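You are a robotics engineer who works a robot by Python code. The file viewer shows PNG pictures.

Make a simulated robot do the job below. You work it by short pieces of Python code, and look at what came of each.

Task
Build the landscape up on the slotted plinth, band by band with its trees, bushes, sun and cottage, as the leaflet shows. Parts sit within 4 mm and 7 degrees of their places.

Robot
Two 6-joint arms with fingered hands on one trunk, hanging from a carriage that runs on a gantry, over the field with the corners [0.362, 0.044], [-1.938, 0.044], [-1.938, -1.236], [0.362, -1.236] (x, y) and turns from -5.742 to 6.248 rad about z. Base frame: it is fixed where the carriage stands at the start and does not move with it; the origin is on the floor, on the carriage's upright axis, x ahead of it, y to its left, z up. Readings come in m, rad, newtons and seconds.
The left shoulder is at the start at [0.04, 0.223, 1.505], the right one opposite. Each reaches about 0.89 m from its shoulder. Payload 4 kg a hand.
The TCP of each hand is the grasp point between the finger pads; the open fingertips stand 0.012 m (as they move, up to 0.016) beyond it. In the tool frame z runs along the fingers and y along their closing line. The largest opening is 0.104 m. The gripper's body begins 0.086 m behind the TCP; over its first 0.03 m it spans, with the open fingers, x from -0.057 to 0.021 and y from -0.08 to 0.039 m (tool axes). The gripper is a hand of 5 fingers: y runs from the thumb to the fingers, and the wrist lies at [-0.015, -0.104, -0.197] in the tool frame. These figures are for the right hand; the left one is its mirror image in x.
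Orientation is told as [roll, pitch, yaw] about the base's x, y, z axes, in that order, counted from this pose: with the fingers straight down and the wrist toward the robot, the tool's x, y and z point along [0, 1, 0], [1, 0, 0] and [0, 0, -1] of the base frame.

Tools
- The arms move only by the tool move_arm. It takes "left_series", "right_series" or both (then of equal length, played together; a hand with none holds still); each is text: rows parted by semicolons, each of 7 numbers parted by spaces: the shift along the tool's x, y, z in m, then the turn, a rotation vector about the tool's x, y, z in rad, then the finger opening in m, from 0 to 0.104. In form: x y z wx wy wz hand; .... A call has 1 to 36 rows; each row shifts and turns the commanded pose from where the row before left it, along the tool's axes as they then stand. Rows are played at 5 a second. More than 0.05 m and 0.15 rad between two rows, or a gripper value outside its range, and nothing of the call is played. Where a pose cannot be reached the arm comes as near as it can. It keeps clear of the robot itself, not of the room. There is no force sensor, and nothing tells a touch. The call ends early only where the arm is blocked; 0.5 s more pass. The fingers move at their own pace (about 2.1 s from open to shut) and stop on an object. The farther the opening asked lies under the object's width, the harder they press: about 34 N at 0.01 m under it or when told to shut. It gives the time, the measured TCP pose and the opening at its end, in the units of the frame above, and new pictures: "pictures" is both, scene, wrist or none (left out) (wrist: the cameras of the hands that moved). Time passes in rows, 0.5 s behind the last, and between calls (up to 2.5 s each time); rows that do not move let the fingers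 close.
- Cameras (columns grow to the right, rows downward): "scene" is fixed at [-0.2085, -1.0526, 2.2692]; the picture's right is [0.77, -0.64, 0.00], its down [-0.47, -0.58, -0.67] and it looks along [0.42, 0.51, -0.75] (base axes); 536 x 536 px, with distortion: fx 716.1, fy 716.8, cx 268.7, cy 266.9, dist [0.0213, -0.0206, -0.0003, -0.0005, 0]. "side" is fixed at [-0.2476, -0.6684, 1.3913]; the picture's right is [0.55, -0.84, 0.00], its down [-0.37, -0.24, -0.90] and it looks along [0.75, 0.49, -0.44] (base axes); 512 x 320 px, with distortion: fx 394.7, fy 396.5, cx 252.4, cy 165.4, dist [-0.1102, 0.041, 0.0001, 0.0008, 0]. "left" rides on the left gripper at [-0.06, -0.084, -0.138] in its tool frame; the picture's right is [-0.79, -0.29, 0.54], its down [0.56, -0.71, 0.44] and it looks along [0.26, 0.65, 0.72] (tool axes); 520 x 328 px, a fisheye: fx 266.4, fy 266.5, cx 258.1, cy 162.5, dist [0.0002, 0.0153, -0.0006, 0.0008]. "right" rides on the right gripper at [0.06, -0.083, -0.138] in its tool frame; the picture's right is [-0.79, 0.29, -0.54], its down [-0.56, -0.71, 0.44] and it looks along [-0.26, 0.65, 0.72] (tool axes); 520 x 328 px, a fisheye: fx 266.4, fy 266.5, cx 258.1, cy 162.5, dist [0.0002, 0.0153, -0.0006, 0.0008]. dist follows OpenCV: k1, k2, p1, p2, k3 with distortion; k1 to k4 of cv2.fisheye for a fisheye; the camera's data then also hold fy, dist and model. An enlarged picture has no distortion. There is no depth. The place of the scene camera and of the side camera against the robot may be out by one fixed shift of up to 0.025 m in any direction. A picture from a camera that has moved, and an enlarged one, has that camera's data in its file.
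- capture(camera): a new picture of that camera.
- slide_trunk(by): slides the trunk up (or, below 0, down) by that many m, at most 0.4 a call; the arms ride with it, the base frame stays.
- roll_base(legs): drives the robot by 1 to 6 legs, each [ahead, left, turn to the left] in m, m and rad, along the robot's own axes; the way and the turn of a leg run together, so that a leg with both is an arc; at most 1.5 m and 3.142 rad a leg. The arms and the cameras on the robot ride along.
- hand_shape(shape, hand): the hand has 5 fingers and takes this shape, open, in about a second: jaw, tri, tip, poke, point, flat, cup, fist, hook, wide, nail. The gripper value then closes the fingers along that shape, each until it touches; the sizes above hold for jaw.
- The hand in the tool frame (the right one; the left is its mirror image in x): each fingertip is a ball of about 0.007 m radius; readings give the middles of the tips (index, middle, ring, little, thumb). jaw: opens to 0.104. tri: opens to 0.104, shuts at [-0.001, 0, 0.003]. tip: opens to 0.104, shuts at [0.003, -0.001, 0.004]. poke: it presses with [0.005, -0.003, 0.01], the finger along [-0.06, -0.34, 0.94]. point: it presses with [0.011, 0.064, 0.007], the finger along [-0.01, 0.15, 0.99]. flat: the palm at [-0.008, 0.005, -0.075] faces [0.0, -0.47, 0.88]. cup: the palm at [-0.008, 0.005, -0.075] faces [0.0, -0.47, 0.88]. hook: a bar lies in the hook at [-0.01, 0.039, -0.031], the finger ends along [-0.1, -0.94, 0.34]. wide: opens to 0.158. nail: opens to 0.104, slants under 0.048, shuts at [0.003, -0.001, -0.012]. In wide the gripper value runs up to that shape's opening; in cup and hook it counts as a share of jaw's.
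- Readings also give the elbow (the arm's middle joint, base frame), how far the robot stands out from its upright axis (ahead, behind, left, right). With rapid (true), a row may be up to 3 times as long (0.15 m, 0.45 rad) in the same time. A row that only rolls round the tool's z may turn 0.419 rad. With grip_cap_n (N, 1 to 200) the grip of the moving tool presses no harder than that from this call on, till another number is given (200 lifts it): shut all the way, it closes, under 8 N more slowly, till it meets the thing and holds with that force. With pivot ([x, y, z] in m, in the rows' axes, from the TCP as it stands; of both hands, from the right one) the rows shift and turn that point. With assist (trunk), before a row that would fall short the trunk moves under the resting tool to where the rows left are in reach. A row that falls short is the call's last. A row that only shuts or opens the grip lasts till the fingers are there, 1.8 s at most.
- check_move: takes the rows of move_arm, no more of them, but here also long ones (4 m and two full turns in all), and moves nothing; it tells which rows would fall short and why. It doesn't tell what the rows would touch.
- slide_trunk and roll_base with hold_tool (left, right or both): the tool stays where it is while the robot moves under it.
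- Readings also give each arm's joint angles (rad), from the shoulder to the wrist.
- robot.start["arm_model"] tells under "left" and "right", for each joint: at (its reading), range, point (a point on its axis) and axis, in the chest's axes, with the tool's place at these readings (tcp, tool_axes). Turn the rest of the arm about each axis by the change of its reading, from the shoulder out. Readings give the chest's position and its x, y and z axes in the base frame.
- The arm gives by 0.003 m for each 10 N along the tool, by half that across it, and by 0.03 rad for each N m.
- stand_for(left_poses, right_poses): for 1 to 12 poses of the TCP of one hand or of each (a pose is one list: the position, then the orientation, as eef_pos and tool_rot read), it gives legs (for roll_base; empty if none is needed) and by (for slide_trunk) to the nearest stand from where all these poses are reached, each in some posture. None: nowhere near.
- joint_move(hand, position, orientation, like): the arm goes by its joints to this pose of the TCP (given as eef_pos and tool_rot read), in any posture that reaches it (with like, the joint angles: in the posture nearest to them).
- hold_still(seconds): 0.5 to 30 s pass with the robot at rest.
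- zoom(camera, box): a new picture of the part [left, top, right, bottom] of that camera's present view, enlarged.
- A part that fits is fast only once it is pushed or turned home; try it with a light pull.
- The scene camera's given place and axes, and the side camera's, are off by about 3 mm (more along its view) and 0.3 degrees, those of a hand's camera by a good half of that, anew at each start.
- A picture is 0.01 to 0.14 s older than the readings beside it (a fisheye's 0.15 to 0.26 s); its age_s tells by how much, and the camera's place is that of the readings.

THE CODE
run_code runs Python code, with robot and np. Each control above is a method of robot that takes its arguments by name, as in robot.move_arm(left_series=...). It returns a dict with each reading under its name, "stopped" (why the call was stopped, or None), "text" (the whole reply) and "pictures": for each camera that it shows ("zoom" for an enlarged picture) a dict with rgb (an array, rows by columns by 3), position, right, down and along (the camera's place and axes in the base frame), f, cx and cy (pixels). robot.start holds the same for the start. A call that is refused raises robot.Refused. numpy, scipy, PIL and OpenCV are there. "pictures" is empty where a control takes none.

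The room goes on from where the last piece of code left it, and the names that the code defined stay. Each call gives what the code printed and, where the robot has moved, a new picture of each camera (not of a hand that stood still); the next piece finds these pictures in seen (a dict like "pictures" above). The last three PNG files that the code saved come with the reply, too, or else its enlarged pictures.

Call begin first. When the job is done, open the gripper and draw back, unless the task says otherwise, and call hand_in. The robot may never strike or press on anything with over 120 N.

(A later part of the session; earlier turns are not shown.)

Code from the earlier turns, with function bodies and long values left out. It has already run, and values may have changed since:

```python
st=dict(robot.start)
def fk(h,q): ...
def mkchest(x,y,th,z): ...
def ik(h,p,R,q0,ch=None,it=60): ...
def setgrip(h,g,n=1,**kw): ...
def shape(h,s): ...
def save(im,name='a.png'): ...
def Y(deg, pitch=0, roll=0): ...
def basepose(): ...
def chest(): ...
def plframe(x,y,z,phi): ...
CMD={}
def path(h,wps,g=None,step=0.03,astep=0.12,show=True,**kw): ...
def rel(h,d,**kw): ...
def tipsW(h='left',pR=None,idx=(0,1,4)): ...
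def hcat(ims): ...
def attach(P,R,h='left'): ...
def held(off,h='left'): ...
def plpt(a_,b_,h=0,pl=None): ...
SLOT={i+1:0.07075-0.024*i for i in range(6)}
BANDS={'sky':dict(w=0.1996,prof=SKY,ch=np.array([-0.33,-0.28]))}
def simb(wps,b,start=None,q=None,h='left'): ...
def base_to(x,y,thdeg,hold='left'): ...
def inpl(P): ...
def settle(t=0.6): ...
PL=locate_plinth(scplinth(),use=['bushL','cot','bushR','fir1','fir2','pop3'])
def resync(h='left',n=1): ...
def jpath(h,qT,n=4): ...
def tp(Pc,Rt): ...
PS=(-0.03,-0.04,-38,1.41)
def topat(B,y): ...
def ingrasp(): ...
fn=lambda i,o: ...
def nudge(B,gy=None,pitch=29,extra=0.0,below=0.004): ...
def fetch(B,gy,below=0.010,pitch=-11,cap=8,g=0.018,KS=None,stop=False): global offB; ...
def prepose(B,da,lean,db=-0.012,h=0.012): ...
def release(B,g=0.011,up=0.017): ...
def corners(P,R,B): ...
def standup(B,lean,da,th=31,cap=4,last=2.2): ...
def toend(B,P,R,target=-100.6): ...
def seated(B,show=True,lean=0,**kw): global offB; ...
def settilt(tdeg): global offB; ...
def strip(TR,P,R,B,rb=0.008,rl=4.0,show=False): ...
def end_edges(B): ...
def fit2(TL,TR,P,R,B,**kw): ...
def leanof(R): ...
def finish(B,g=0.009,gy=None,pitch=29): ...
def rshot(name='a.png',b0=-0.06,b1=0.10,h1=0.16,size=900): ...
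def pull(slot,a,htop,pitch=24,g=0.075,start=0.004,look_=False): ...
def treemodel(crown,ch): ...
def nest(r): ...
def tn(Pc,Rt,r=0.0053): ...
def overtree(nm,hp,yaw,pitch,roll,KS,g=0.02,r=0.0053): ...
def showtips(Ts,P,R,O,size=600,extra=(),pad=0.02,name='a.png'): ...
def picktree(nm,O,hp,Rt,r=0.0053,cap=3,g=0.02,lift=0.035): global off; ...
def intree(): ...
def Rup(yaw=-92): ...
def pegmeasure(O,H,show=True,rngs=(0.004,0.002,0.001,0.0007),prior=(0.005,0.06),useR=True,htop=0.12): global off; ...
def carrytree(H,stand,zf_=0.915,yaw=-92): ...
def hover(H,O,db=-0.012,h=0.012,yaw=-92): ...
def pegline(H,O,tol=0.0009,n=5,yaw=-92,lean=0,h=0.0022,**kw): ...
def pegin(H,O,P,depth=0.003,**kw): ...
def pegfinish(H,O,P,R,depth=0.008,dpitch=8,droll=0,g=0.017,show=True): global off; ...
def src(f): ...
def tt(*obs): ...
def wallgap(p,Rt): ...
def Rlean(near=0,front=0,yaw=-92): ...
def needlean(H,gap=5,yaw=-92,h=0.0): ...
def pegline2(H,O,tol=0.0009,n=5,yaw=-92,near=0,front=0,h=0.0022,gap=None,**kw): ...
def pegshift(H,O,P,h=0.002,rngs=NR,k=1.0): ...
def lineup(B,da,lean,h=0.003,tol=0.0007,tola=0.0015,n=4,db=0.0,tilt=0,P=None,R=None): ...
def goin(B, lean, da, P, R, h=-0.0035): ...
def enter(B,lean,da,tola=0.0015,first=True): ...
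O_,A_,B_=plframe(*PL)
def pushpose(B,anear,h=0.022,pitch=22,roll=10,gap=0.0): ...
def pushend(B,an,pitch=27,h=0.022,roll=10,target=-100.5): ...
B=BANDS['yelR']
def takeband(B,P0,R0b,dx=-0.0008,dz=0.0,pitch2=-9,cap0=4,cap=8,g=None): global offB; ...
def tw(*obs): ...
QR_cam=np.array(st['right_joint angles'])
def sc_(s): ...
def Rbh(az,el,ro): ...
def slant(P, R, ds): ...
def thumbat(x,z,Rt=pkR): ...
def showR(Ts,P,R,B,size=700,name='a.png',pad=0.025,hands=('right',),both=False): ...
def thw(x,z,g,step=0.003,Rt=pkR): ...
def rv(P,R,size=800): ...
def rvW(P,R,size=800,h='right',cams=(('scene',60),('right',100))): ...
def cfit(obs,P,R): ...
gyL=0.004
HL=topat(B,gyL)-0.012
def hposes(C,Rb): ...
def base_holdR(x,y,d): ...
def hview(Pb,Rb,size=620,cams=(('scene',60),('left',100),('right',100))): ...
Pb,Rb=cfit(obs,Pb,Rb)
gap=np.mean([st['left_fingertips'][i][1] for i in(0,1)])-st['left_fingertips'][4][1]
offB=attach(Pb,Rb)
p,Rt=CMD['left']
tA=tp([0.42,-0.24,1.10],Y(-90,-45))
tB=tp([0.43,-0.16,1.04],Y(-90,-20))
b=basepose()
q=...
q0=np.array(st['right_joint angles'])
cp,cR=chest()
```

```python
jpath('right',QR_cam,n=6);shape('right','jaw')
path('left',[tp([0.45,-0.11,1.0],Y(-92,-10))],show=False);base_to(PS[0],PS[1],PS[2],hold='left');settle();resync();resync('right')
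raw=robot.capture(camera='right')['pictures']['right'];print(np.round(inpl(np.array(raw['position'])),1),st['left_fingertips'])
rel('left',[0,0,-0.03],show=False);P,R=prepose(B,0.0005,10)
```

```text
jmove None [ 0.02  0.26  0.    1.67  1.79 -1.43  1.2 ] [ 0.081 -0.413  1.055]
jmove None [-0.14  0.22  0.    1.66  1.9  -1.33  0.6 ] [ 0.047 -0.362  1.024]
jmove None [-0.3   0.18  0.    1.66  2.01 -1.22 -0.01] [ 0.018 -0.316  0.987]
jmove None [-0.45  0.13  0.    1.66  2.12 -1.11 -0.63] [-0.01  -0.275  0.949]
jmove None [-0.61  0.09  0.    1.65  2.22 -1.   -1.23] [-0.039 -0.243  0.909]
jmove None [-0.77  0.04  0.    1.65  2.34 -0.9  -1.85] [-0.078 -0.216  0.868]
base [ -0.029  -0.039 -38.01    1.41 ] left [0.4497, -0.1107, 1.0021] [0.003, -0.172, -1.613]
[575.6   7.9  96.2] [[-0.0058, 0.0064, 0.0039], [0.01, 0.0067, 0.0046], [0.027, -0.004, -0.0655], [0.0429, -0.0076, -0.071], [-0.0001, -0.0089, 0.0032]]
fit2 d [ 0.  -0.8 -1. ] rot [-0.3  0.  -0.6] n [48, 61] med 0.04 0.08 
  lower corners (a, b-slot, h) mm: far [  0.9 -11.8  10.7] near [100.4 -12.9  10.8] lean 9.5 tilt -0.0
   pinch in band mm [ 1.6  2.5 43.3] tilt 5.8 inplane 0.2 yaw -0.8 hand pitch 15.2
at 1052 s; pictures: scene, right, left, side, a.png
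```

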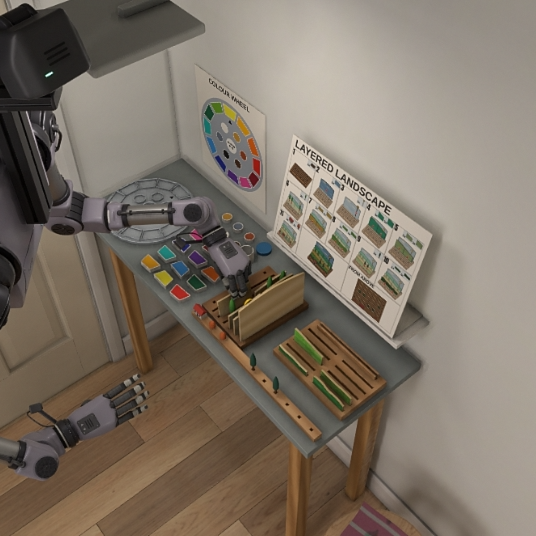

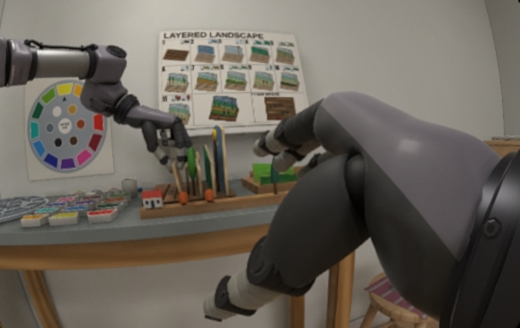

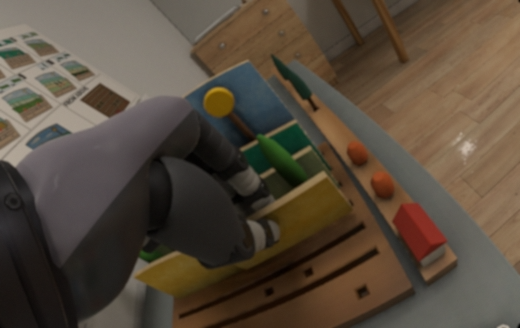

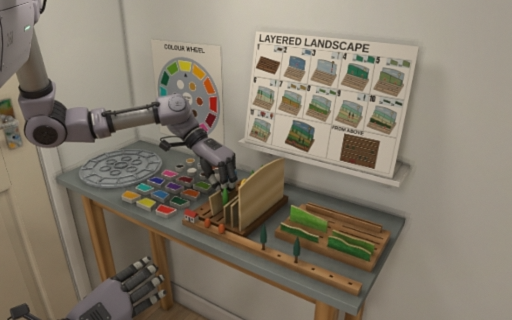

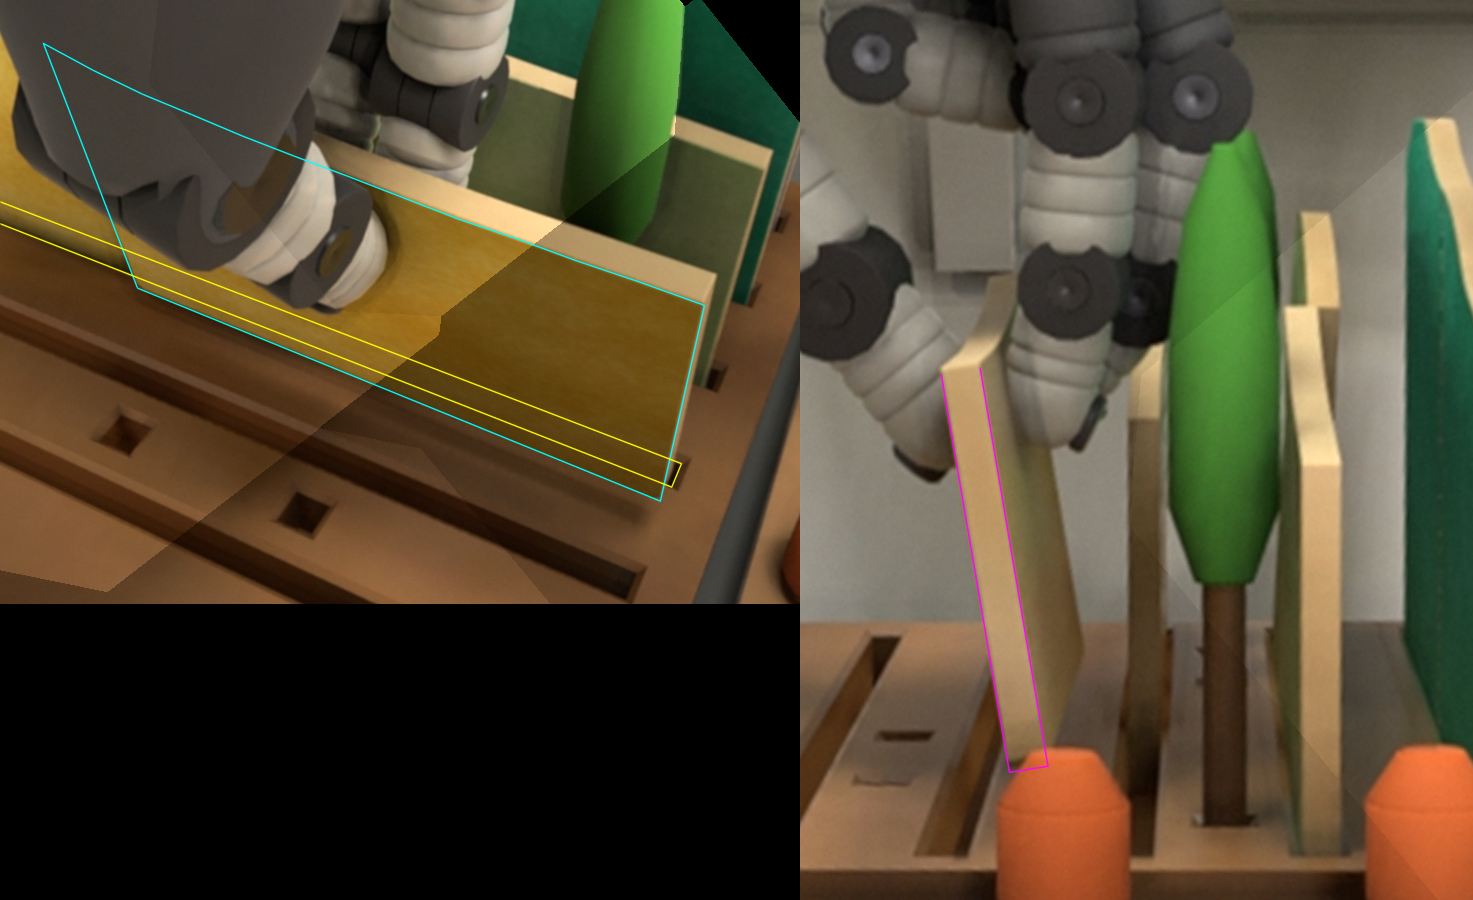

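```python
P,R=enter(B,9.5,-0.0004,tola=0.0007)
```

```text
fit2 d [-0.3  0.9 -0.5] rot [ 0.8 -0.   0.6] n [51, 72] med 0.07 0.12 
  lower corners (a, b-slot, h) mm: far [ 2.4 -1.2  3.6] near [101.9  -0.2   3.5] lean 9.1 tilt 0.0
   pinch in band mm [ 2.1  2.9 43.6] tilt 6.1 inplane 0.1 yaw -0.2 hand pitch 15.4
fit2 d [ 0.8  0.5 -0.5] rot [ 1.1  0.  -0.2] n [49, 75] med 0.05 0.11 
  lower corners (a, b-slot, h) mm: far [-0.7  0.1  2.6] near [98.8  0.1  2.6] lean 9.2 tilt -0.0
   pinch in band mm [ 2.2  2.  44.1] tilt 6.0 inplane 0.2 yaw -0.4 hand pitch 15.3
fit2 d [-1.1  0.5  0.8] rot [ 0.3  0.1 -0. ] n [51, 78] med 0.09 0.11 
  lower corners (a, b-slot, h) mm: far [1.2 0.5 3.8] near [100.7   0.5   4.1] lean 9.3 tilt -0.2
   pinch in band mm [ 1.5  3.  43.2] tilt 6.0 inplane 0.4 yaw -0.4 hand pitch 15.3
fit2 d [0.2 0.6 0.5] rot [ 0.6 -0.   0.1] n [51, 75] med 0.06 0.12 
  lower corners (a, b-slot, h) mm: far [-0.2 -0.7  3.5] near [99.3 -0.5  3.6] lean 9.1 tilt -0.1
   pinch in band mm [ 1.9  2.8 42.6] tilt 6.2 inplane 0.3 yaw -0.4 hand pitch 15.3
fit2 d [ 0.2 -0.2  0.5] rot [-0.5  0.6 -0.3] n [22, 72] med 0.03 0.09 
  lower corners (a, b-slot, h) mm: far [-0.4  1.1 -3.4] near [99.1  0.7 -2.3] lean 10.4 tilt -0.6
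   pinch in band mm [ 1.7  2.1 42.2] tilt 4.9 inplane 1.0 yaw -0.5 hand pitch 15.3
at 1069 s; pictures: scene, left, side, a.png
```

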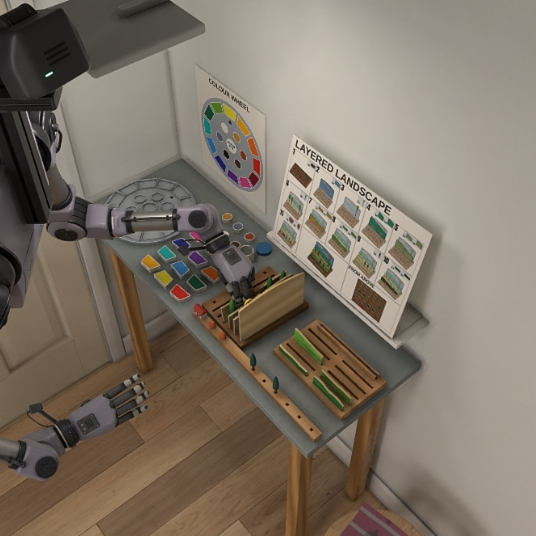

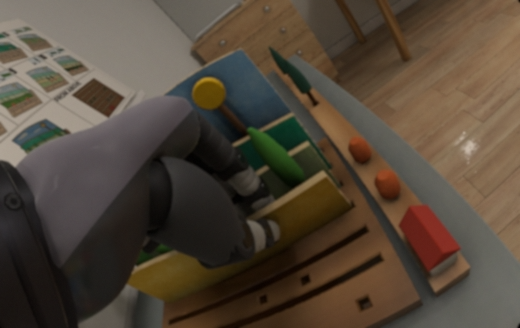

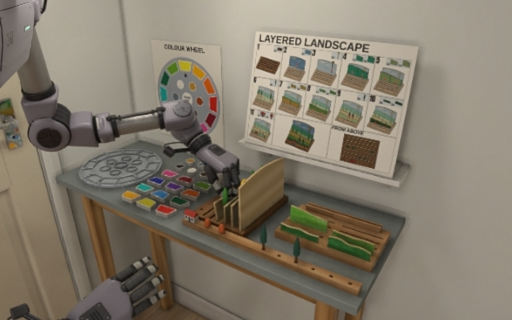

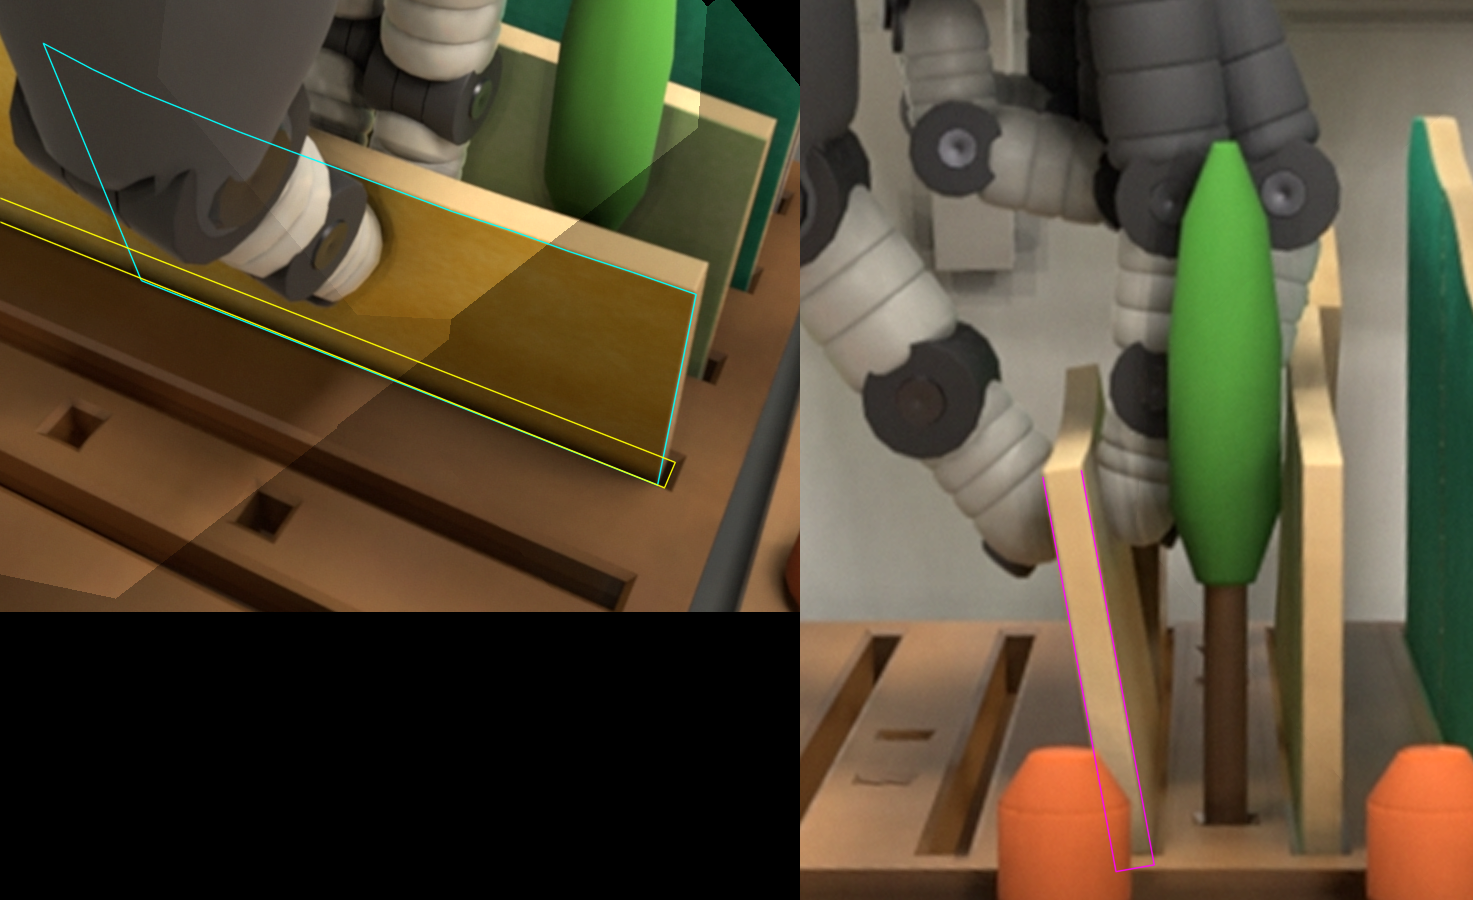

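```python
P,R=standup(B,9.5,-0.0004,th=33,cap=4)
```

```text
fit2 d [ 0.3  1.2 -0.1] rot [ 0.4 -0.2  1.2] n [24, 56] med 0.08 0.13 
  lower corners (a, b-slot, h) mm: far [-0.2 -1.  -6.6] near [99.3  1.  -7. ] lean 7.3 tilt 0.2
   pinch in band mm [ 3.2  2.1 42.6] tilt 20.3 inplane 0.5 yaw 0.4 hand pitch 27.6
fit2 d [-0.1 -1.6 -1.1] rot [ 0.2  0.6 -2.1] n [24, 54] med 0.08 0.17 
  lower corners (a, b-slot, h) mm: far [  0.1   4.8 -13.4] near [ 99.6   1.2 -12.3] lean 3.6 tilt -0.6
   pinch in band mm [ 1.2  1.6 44.4] tilt 29.4 inplane 1.3 yaw -1.7 hand pitch 32.7
at 1078 s; pictures: scene, left, side, a.png
```

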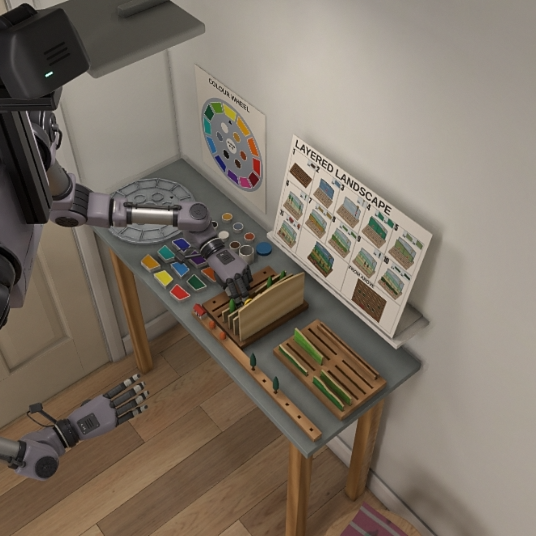

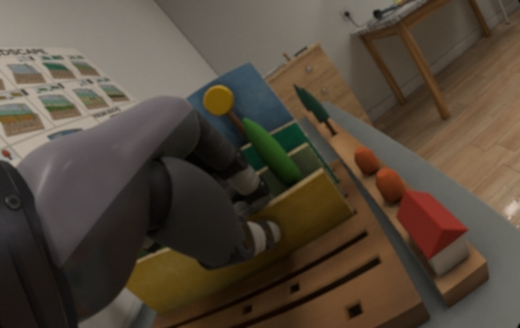

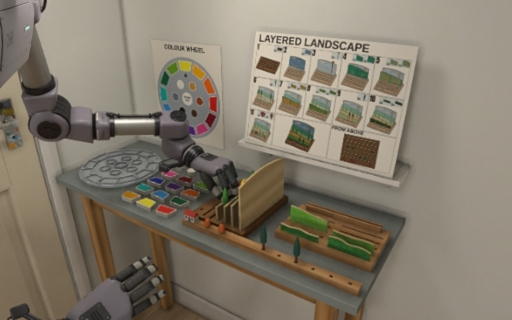

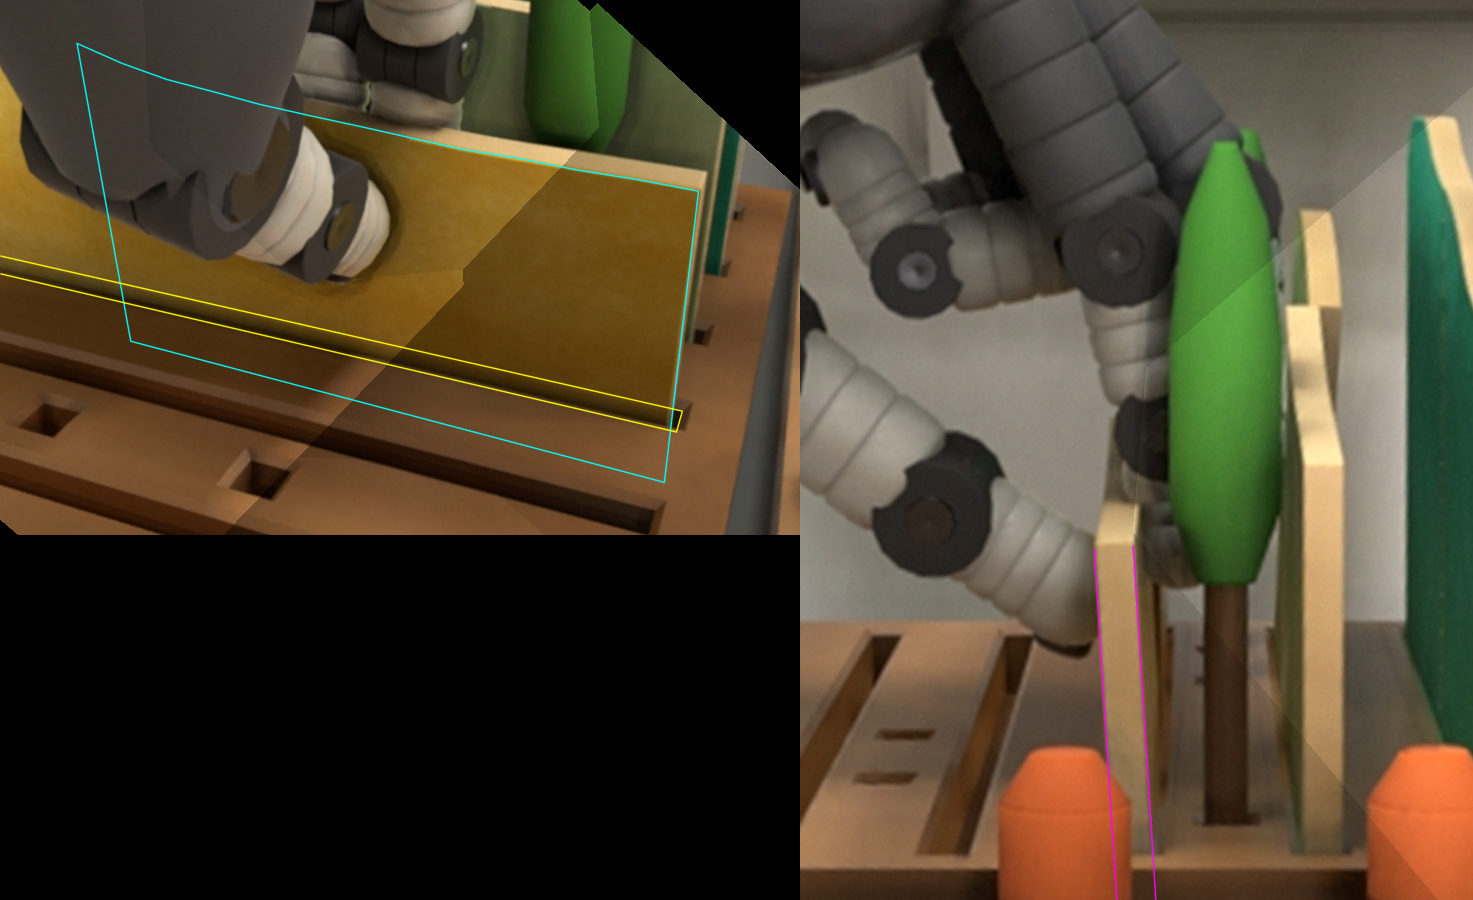

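```python
B['da']=-0.0004;release(B,g=0.008);P,R=seated(B,lean=1.5)
```

```text
fit2 d [ 0.5 -0.2 -0.6] rot [ 1.4 -0.   0. ] n [34, 72] med 0.1 0.14 
  lower corners (a, b-slot, h) mm: far [ -0.5   0.5 -12.6] near [ 99.    0.5 -12.6] lean 0.1 tilt -0.0
   pinch in band mm [-29.3   1.8  95.4] tilt 33.0 inplane 0.4 yaw 0.2 hand pitch 33.0
at 1085 s; pictures: scene, left, side, a.png
```

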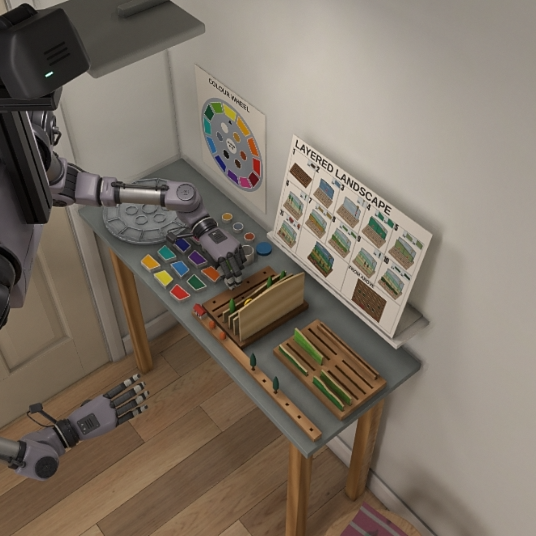

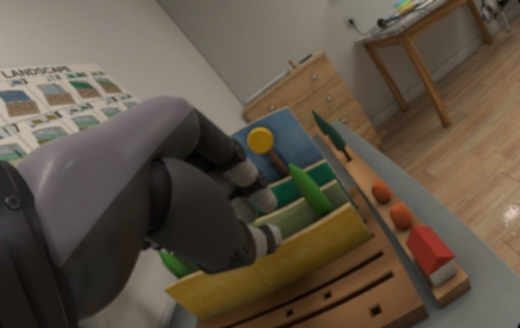

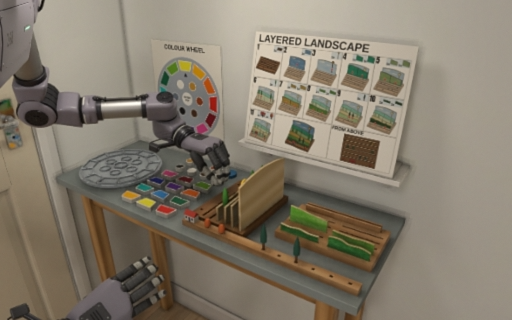

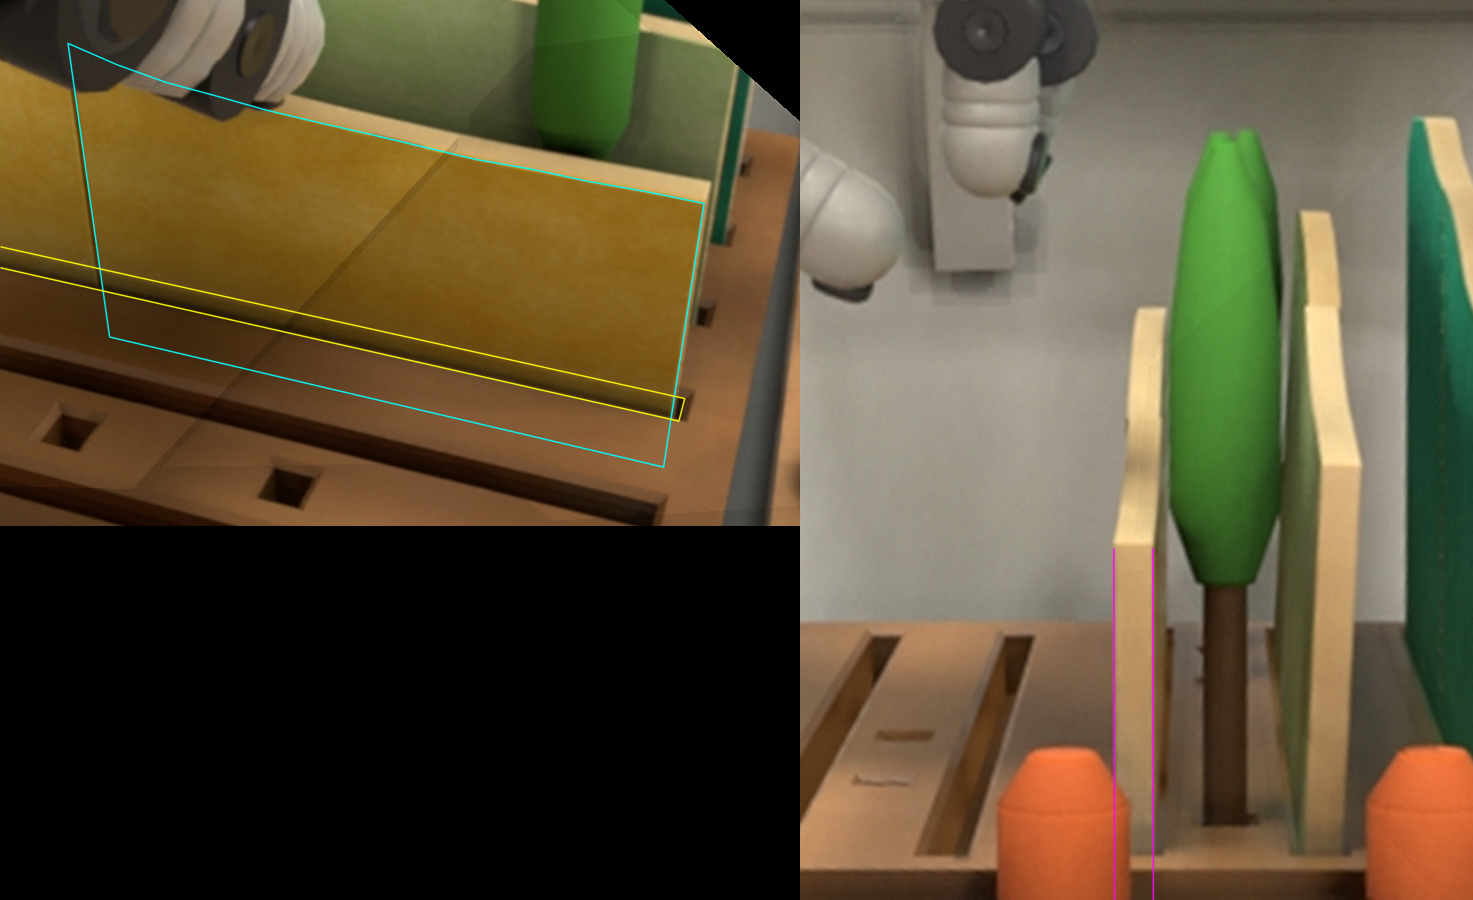

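```python
ht=min(topat(BANDS['paleL'],-0.042),topat(BANDS['paleR'],0.042))-0.012;print(ht)
rel('left',[0,0,0.015],show=False)
im=pull(3,-0.0007,ht,start=0.0045,look_=True);save(hcat([im,rshot(None)]))
```

```text
0.0615502512562814
at 1098 s; pictures: scene, left, side, a.png
```

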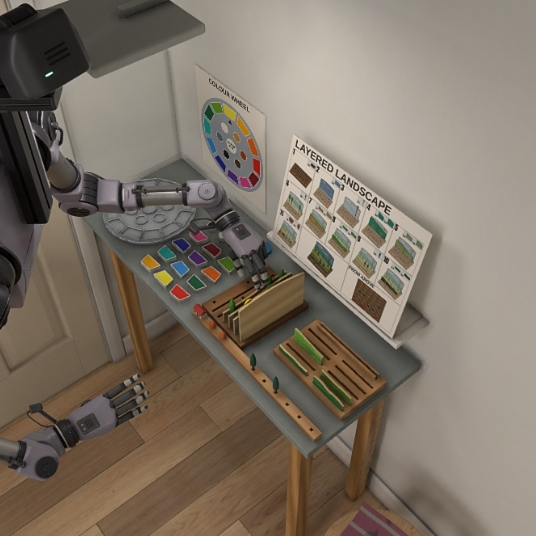

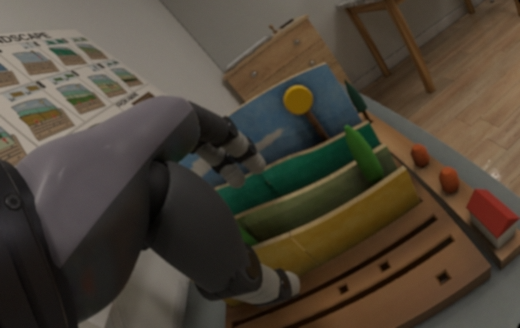

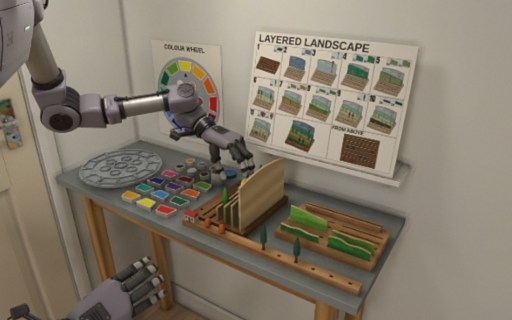

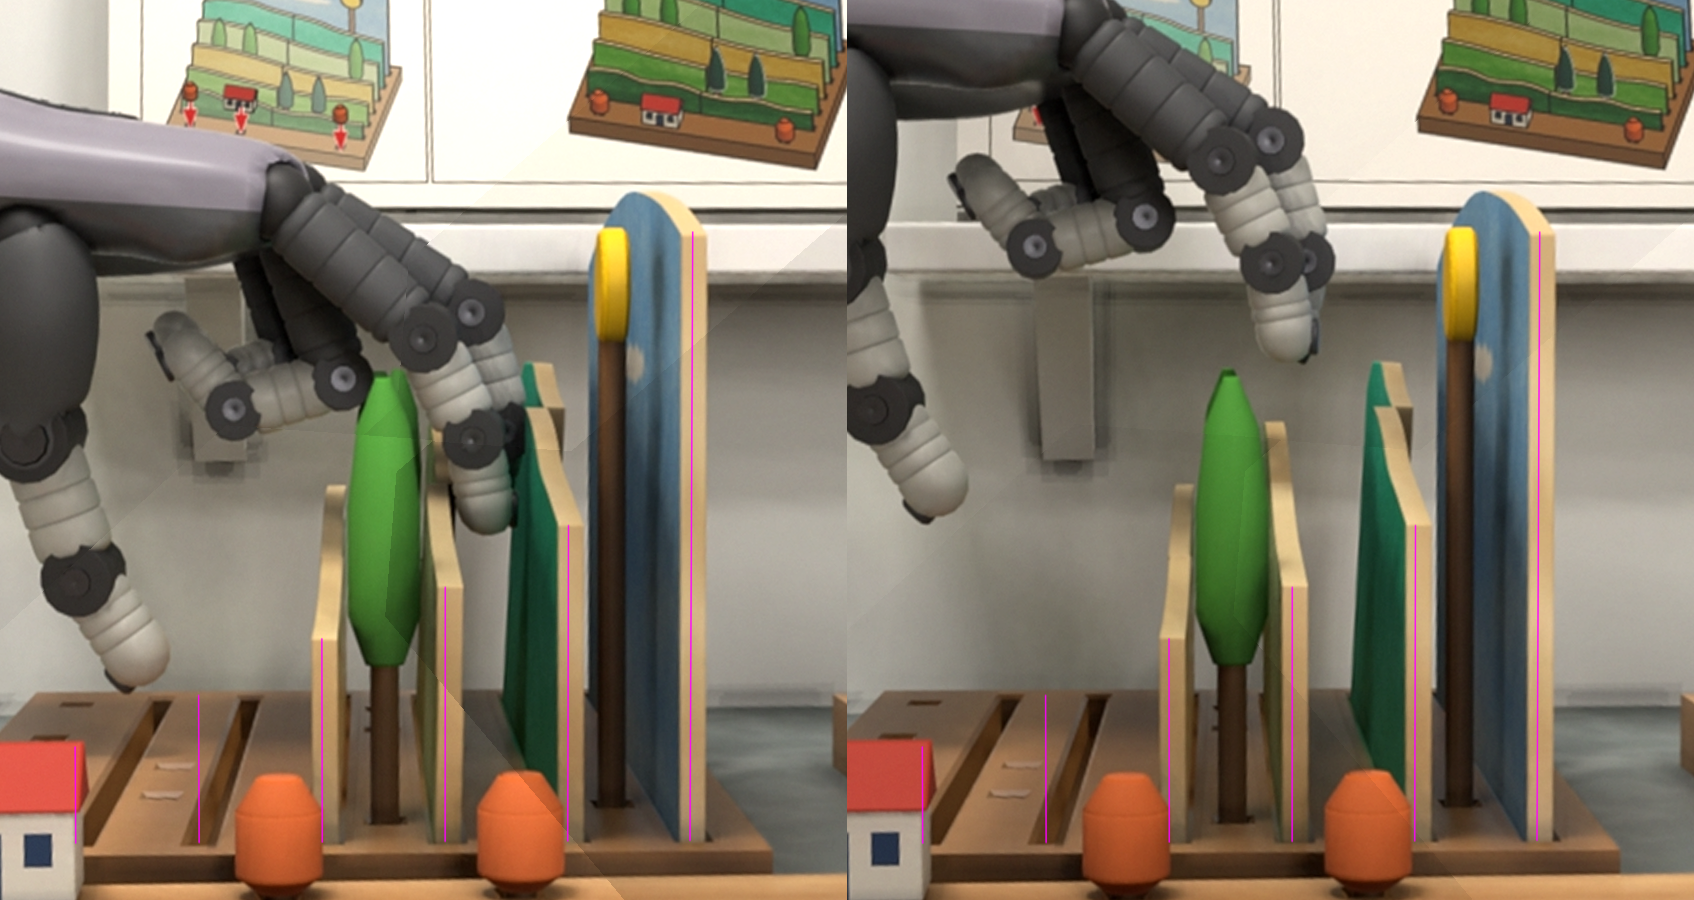

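```python
def pull2(slot,a,htop,pitch=28,g=0.085,b0=0.0122,b1=0.0078,dz=0.0045,look_=False):
    O_,A_,B_=plframe(*PL);setgrip('left',g);resync();Rt=Y(-92,-pitch);tip=np.mean(st['left_fingertips'][:2],0)
    p=plpt(a,SLOT[slot],htop+dz)-Rt@tip;z0=max(CMD['left'][0][2],p[2]+0.02)
    path('left',[(np.r_[CMD['left'][0][:2],z0],Rt,None,0.02),(np.r_[(p+B_*(b0-0.004))[:2],z0],Rt,None,0.02),(p+B_*(b0-0.001)+[0,0,0.008],Rt,None,0.005),(p+B_*b0,Rt,None,0.003)],show=False);settle(0.5)
    im=rshot(None) if look_ else None
    path('left',[(p+B_*b1,Rt,None,0.001),(p+B_*b1+[0,0,0.008],Rt,None,0.003),(p-B_*0.006+[0,0,0.035],Rt,None,0.01)],show=False);settle();return im
Bt=BANDS['tealL'];print([round(topat(Bt,y)*1000-12,1) for y in(-0.045,-0.036,-0.028,-0.02,-0.01)])
rel('left',[0,0,0.015],show=False)
im=pull2(2,-0.016,topat(Bt,-0.028)-0.012,look_=True);save(hcat([im,rshot(None)]))
```

```text
[np.float64(81.7), np.float64(83.1), np.float64(84.5), np.float64(86.5), np.float64(89.4)]
at 1109 s; pictures: scene, left, side, a.png
```

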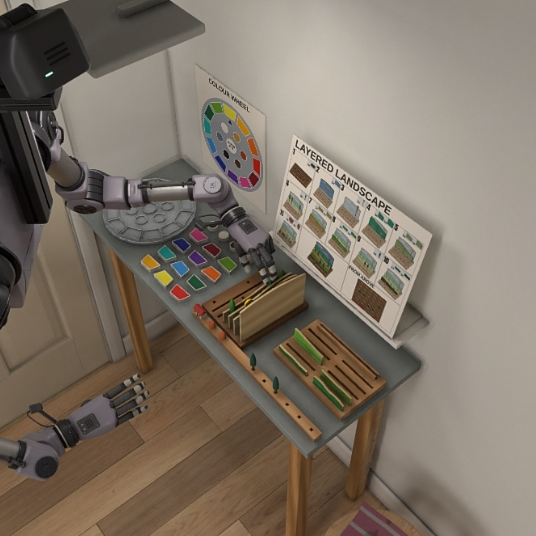

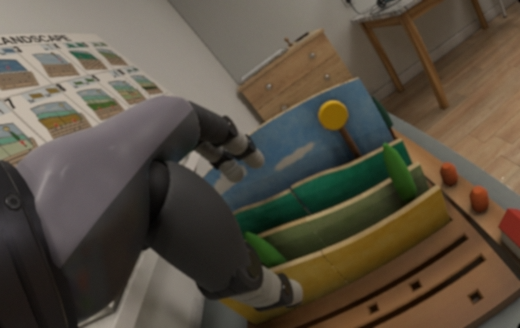

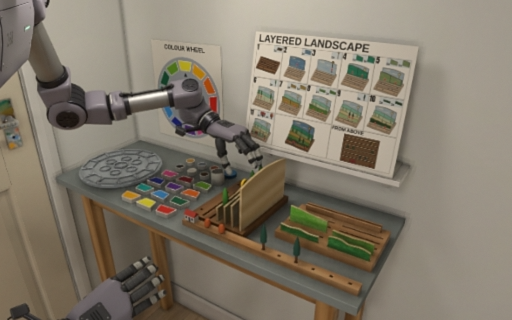

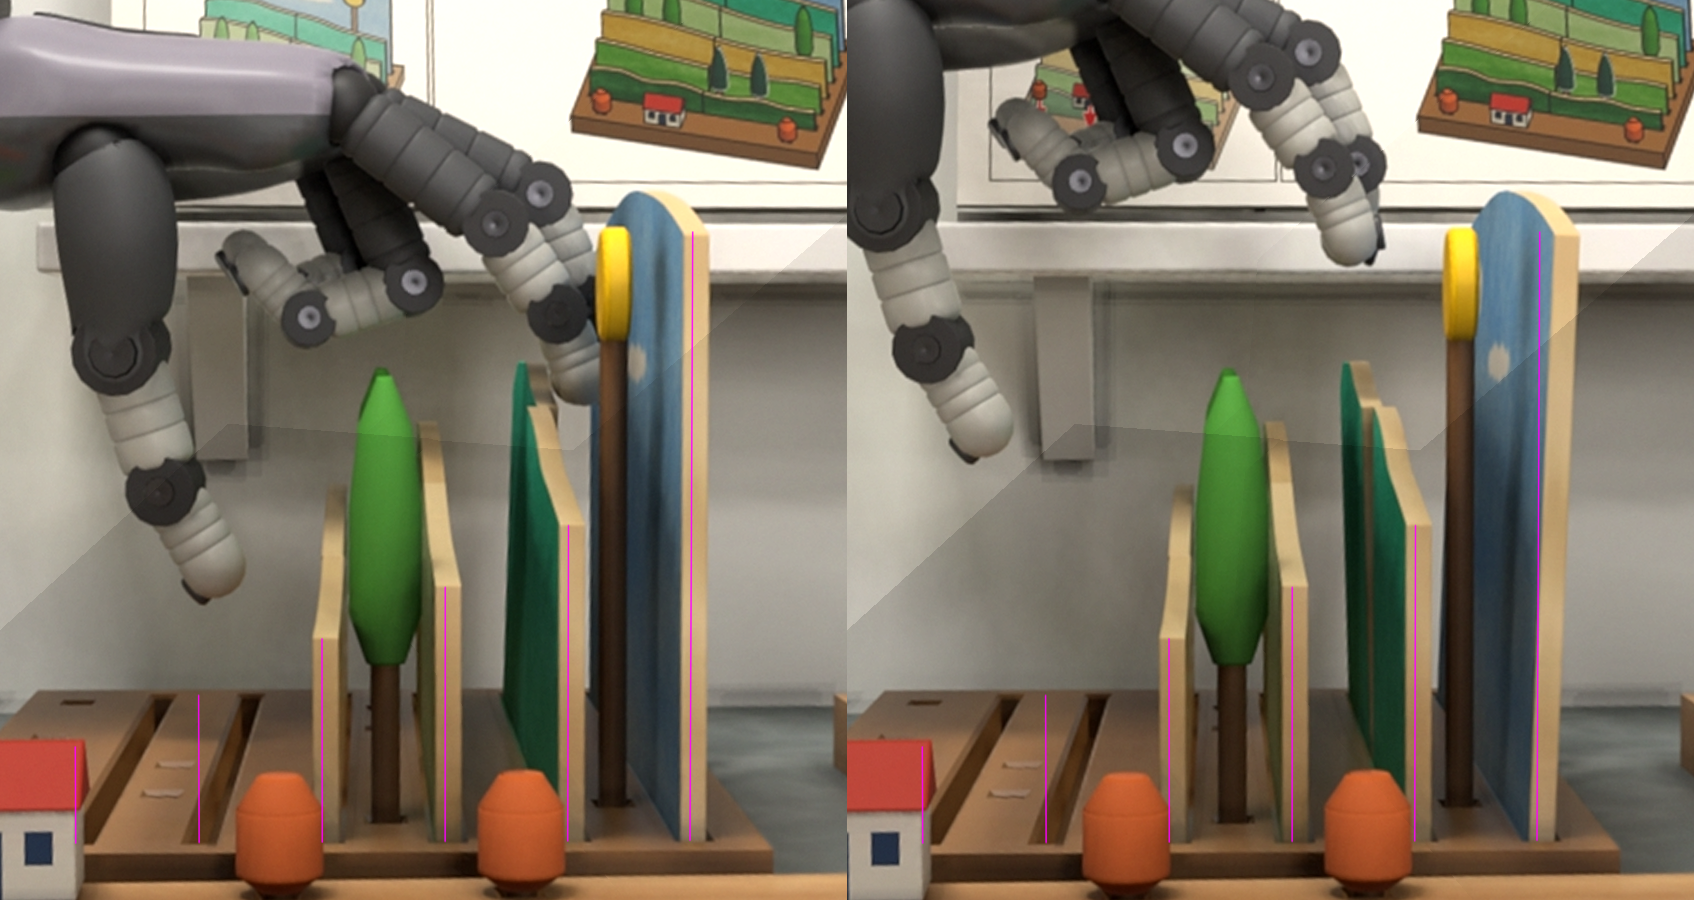

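```python
Bs=BANDS['sky'];ht=topat(Bs,0.0)-0.012;print(ht)
path('left',[(CMD['left'][0]-B_*0.015+[0,0,0.045],None,None,0.015)],show=False)
pull(1,0.0,ht,start=0.008);im=rshot(None)
p=CMD['left'][0];path('left',[(p-B_*0.035,None,None,0.015)],show=False);setgrip('left',0.002,grip_cap_n=4);resync()
tip=np.mean(st['left_fingertips'][:2],0);Rt=Y(-92,-29);path('left',[(plpt(-0.012,SLOT[2]-0.024,0.13)-Rt@tip,Rt,None,0.015)],show=False)
nudge(Bt,gy=-0.038,extra=-0.0003);save(hcat([im,rshot(None)]))
```

```text
0.1327
at 1133 s; pictures: scene, left, side, a.png
```

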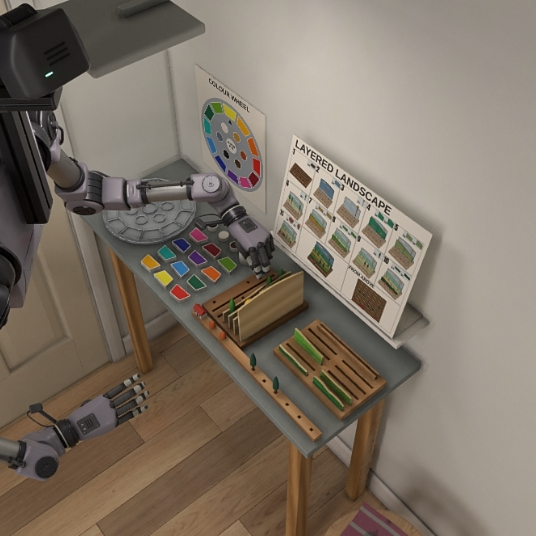

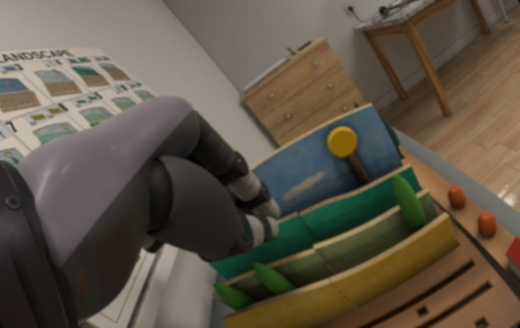

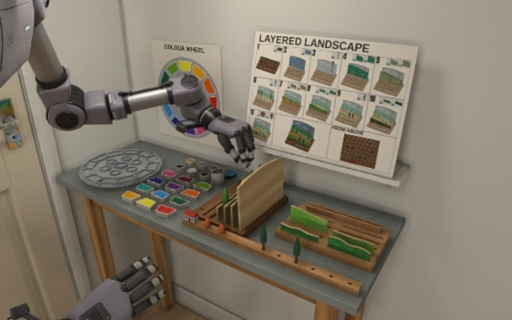

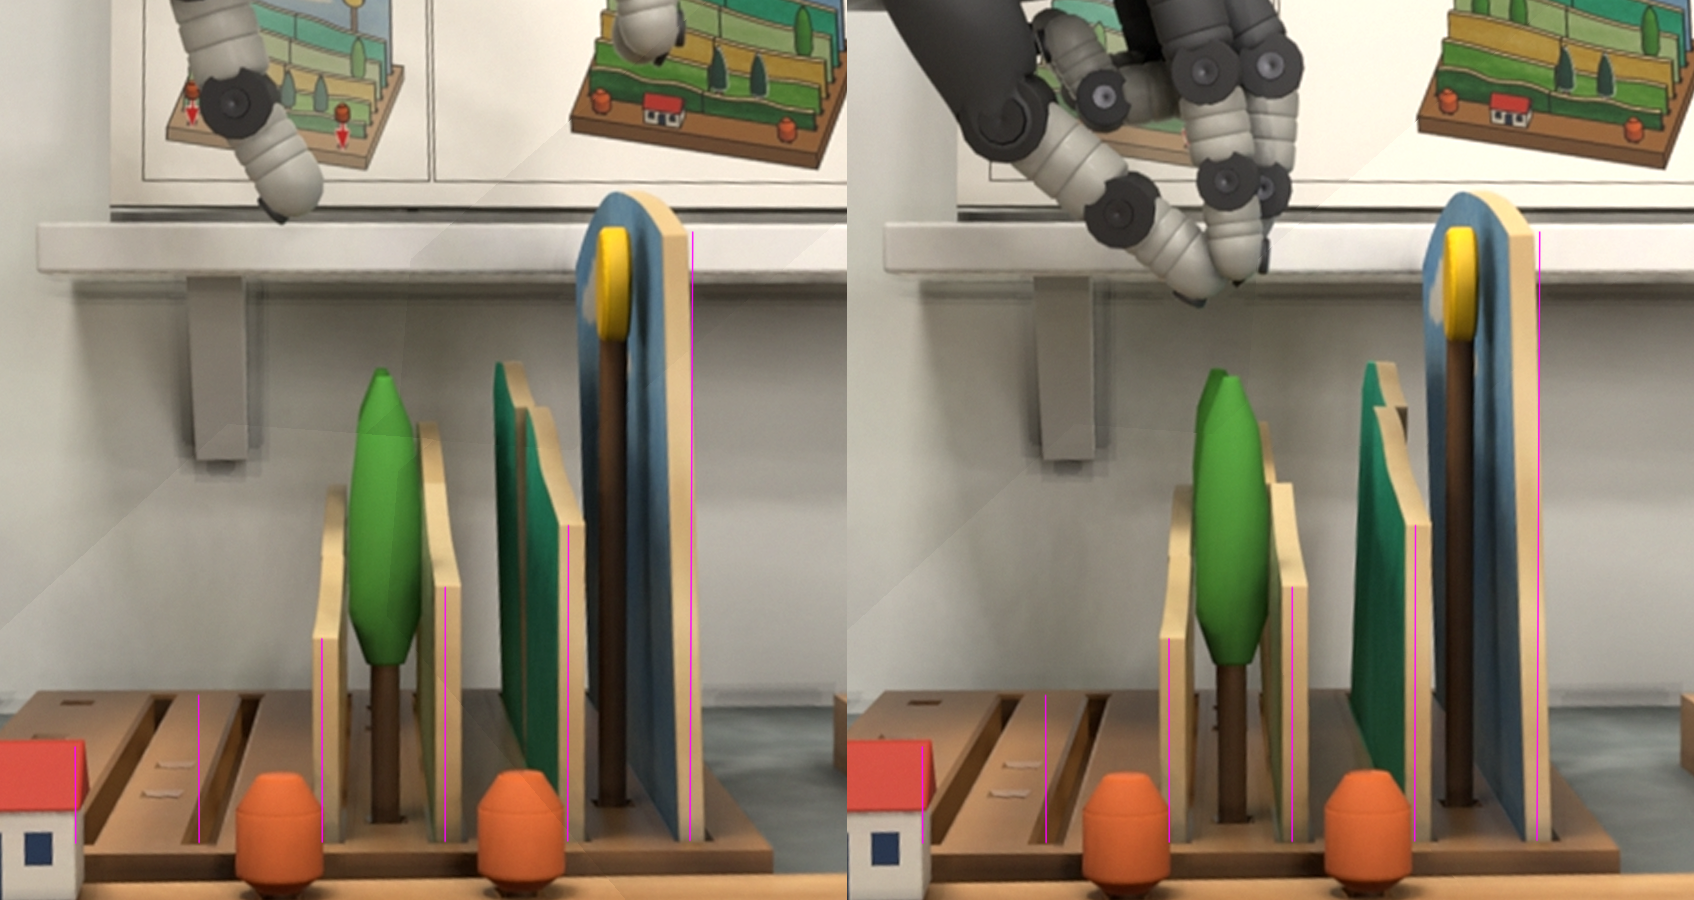

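```python
path('left',[(CMD['left'][0]-B_*0.03+[0,0,0.03],None,None,0.015)],show=False)
rel('right',[0,0.028,0],show=False)
B=BANDS['grnL'];P,R=fetch(B,-0.022,below=0.010,pitch=-9,KS=(-0.22,-0.24,-50,1.41) if False else None);print(B['KS'])
```

```text
0.87 [0.087 0.541 0.    0.14 ] (-0.18, np.float64(-0.2079), -52, 1.41)
base [ -0.183  -0.039 -52.055   1.41 ] left [0.4855, -0.1289, 1.0027] [-0.004, -0.213, -1.615]
base [ -0.179  -0.209 -51.977   1.41 ] left [0.4887, -0.2981, 1.0026] [-0.006, -0.213, -1.613]
err over band [-0.1 -0.6 -0.1]
band fit d [ 1.4 -1.7 -2.5] rot [-4.1  1.  -0.2] n [38, 55, 56] of 71 inl 131 med 0.11
pinch in band mm [  1.1 -24.2  37.5] tilt 5.7 inplane 4.3 yaw 0.1 [[-0.0062, 0.0072, 0.0039], [0.0097, 0.007, 0.0041], [0.0267, -0.0046, -0.0663], [0.0428, -0.0068, -0.0699], [0.0002, -0.0083, 0.0028]]
(-0.18, np.float64(-0.2079), -52, 1.41)
at 1157 s; pictures: scene, right, left, side, a.png
```

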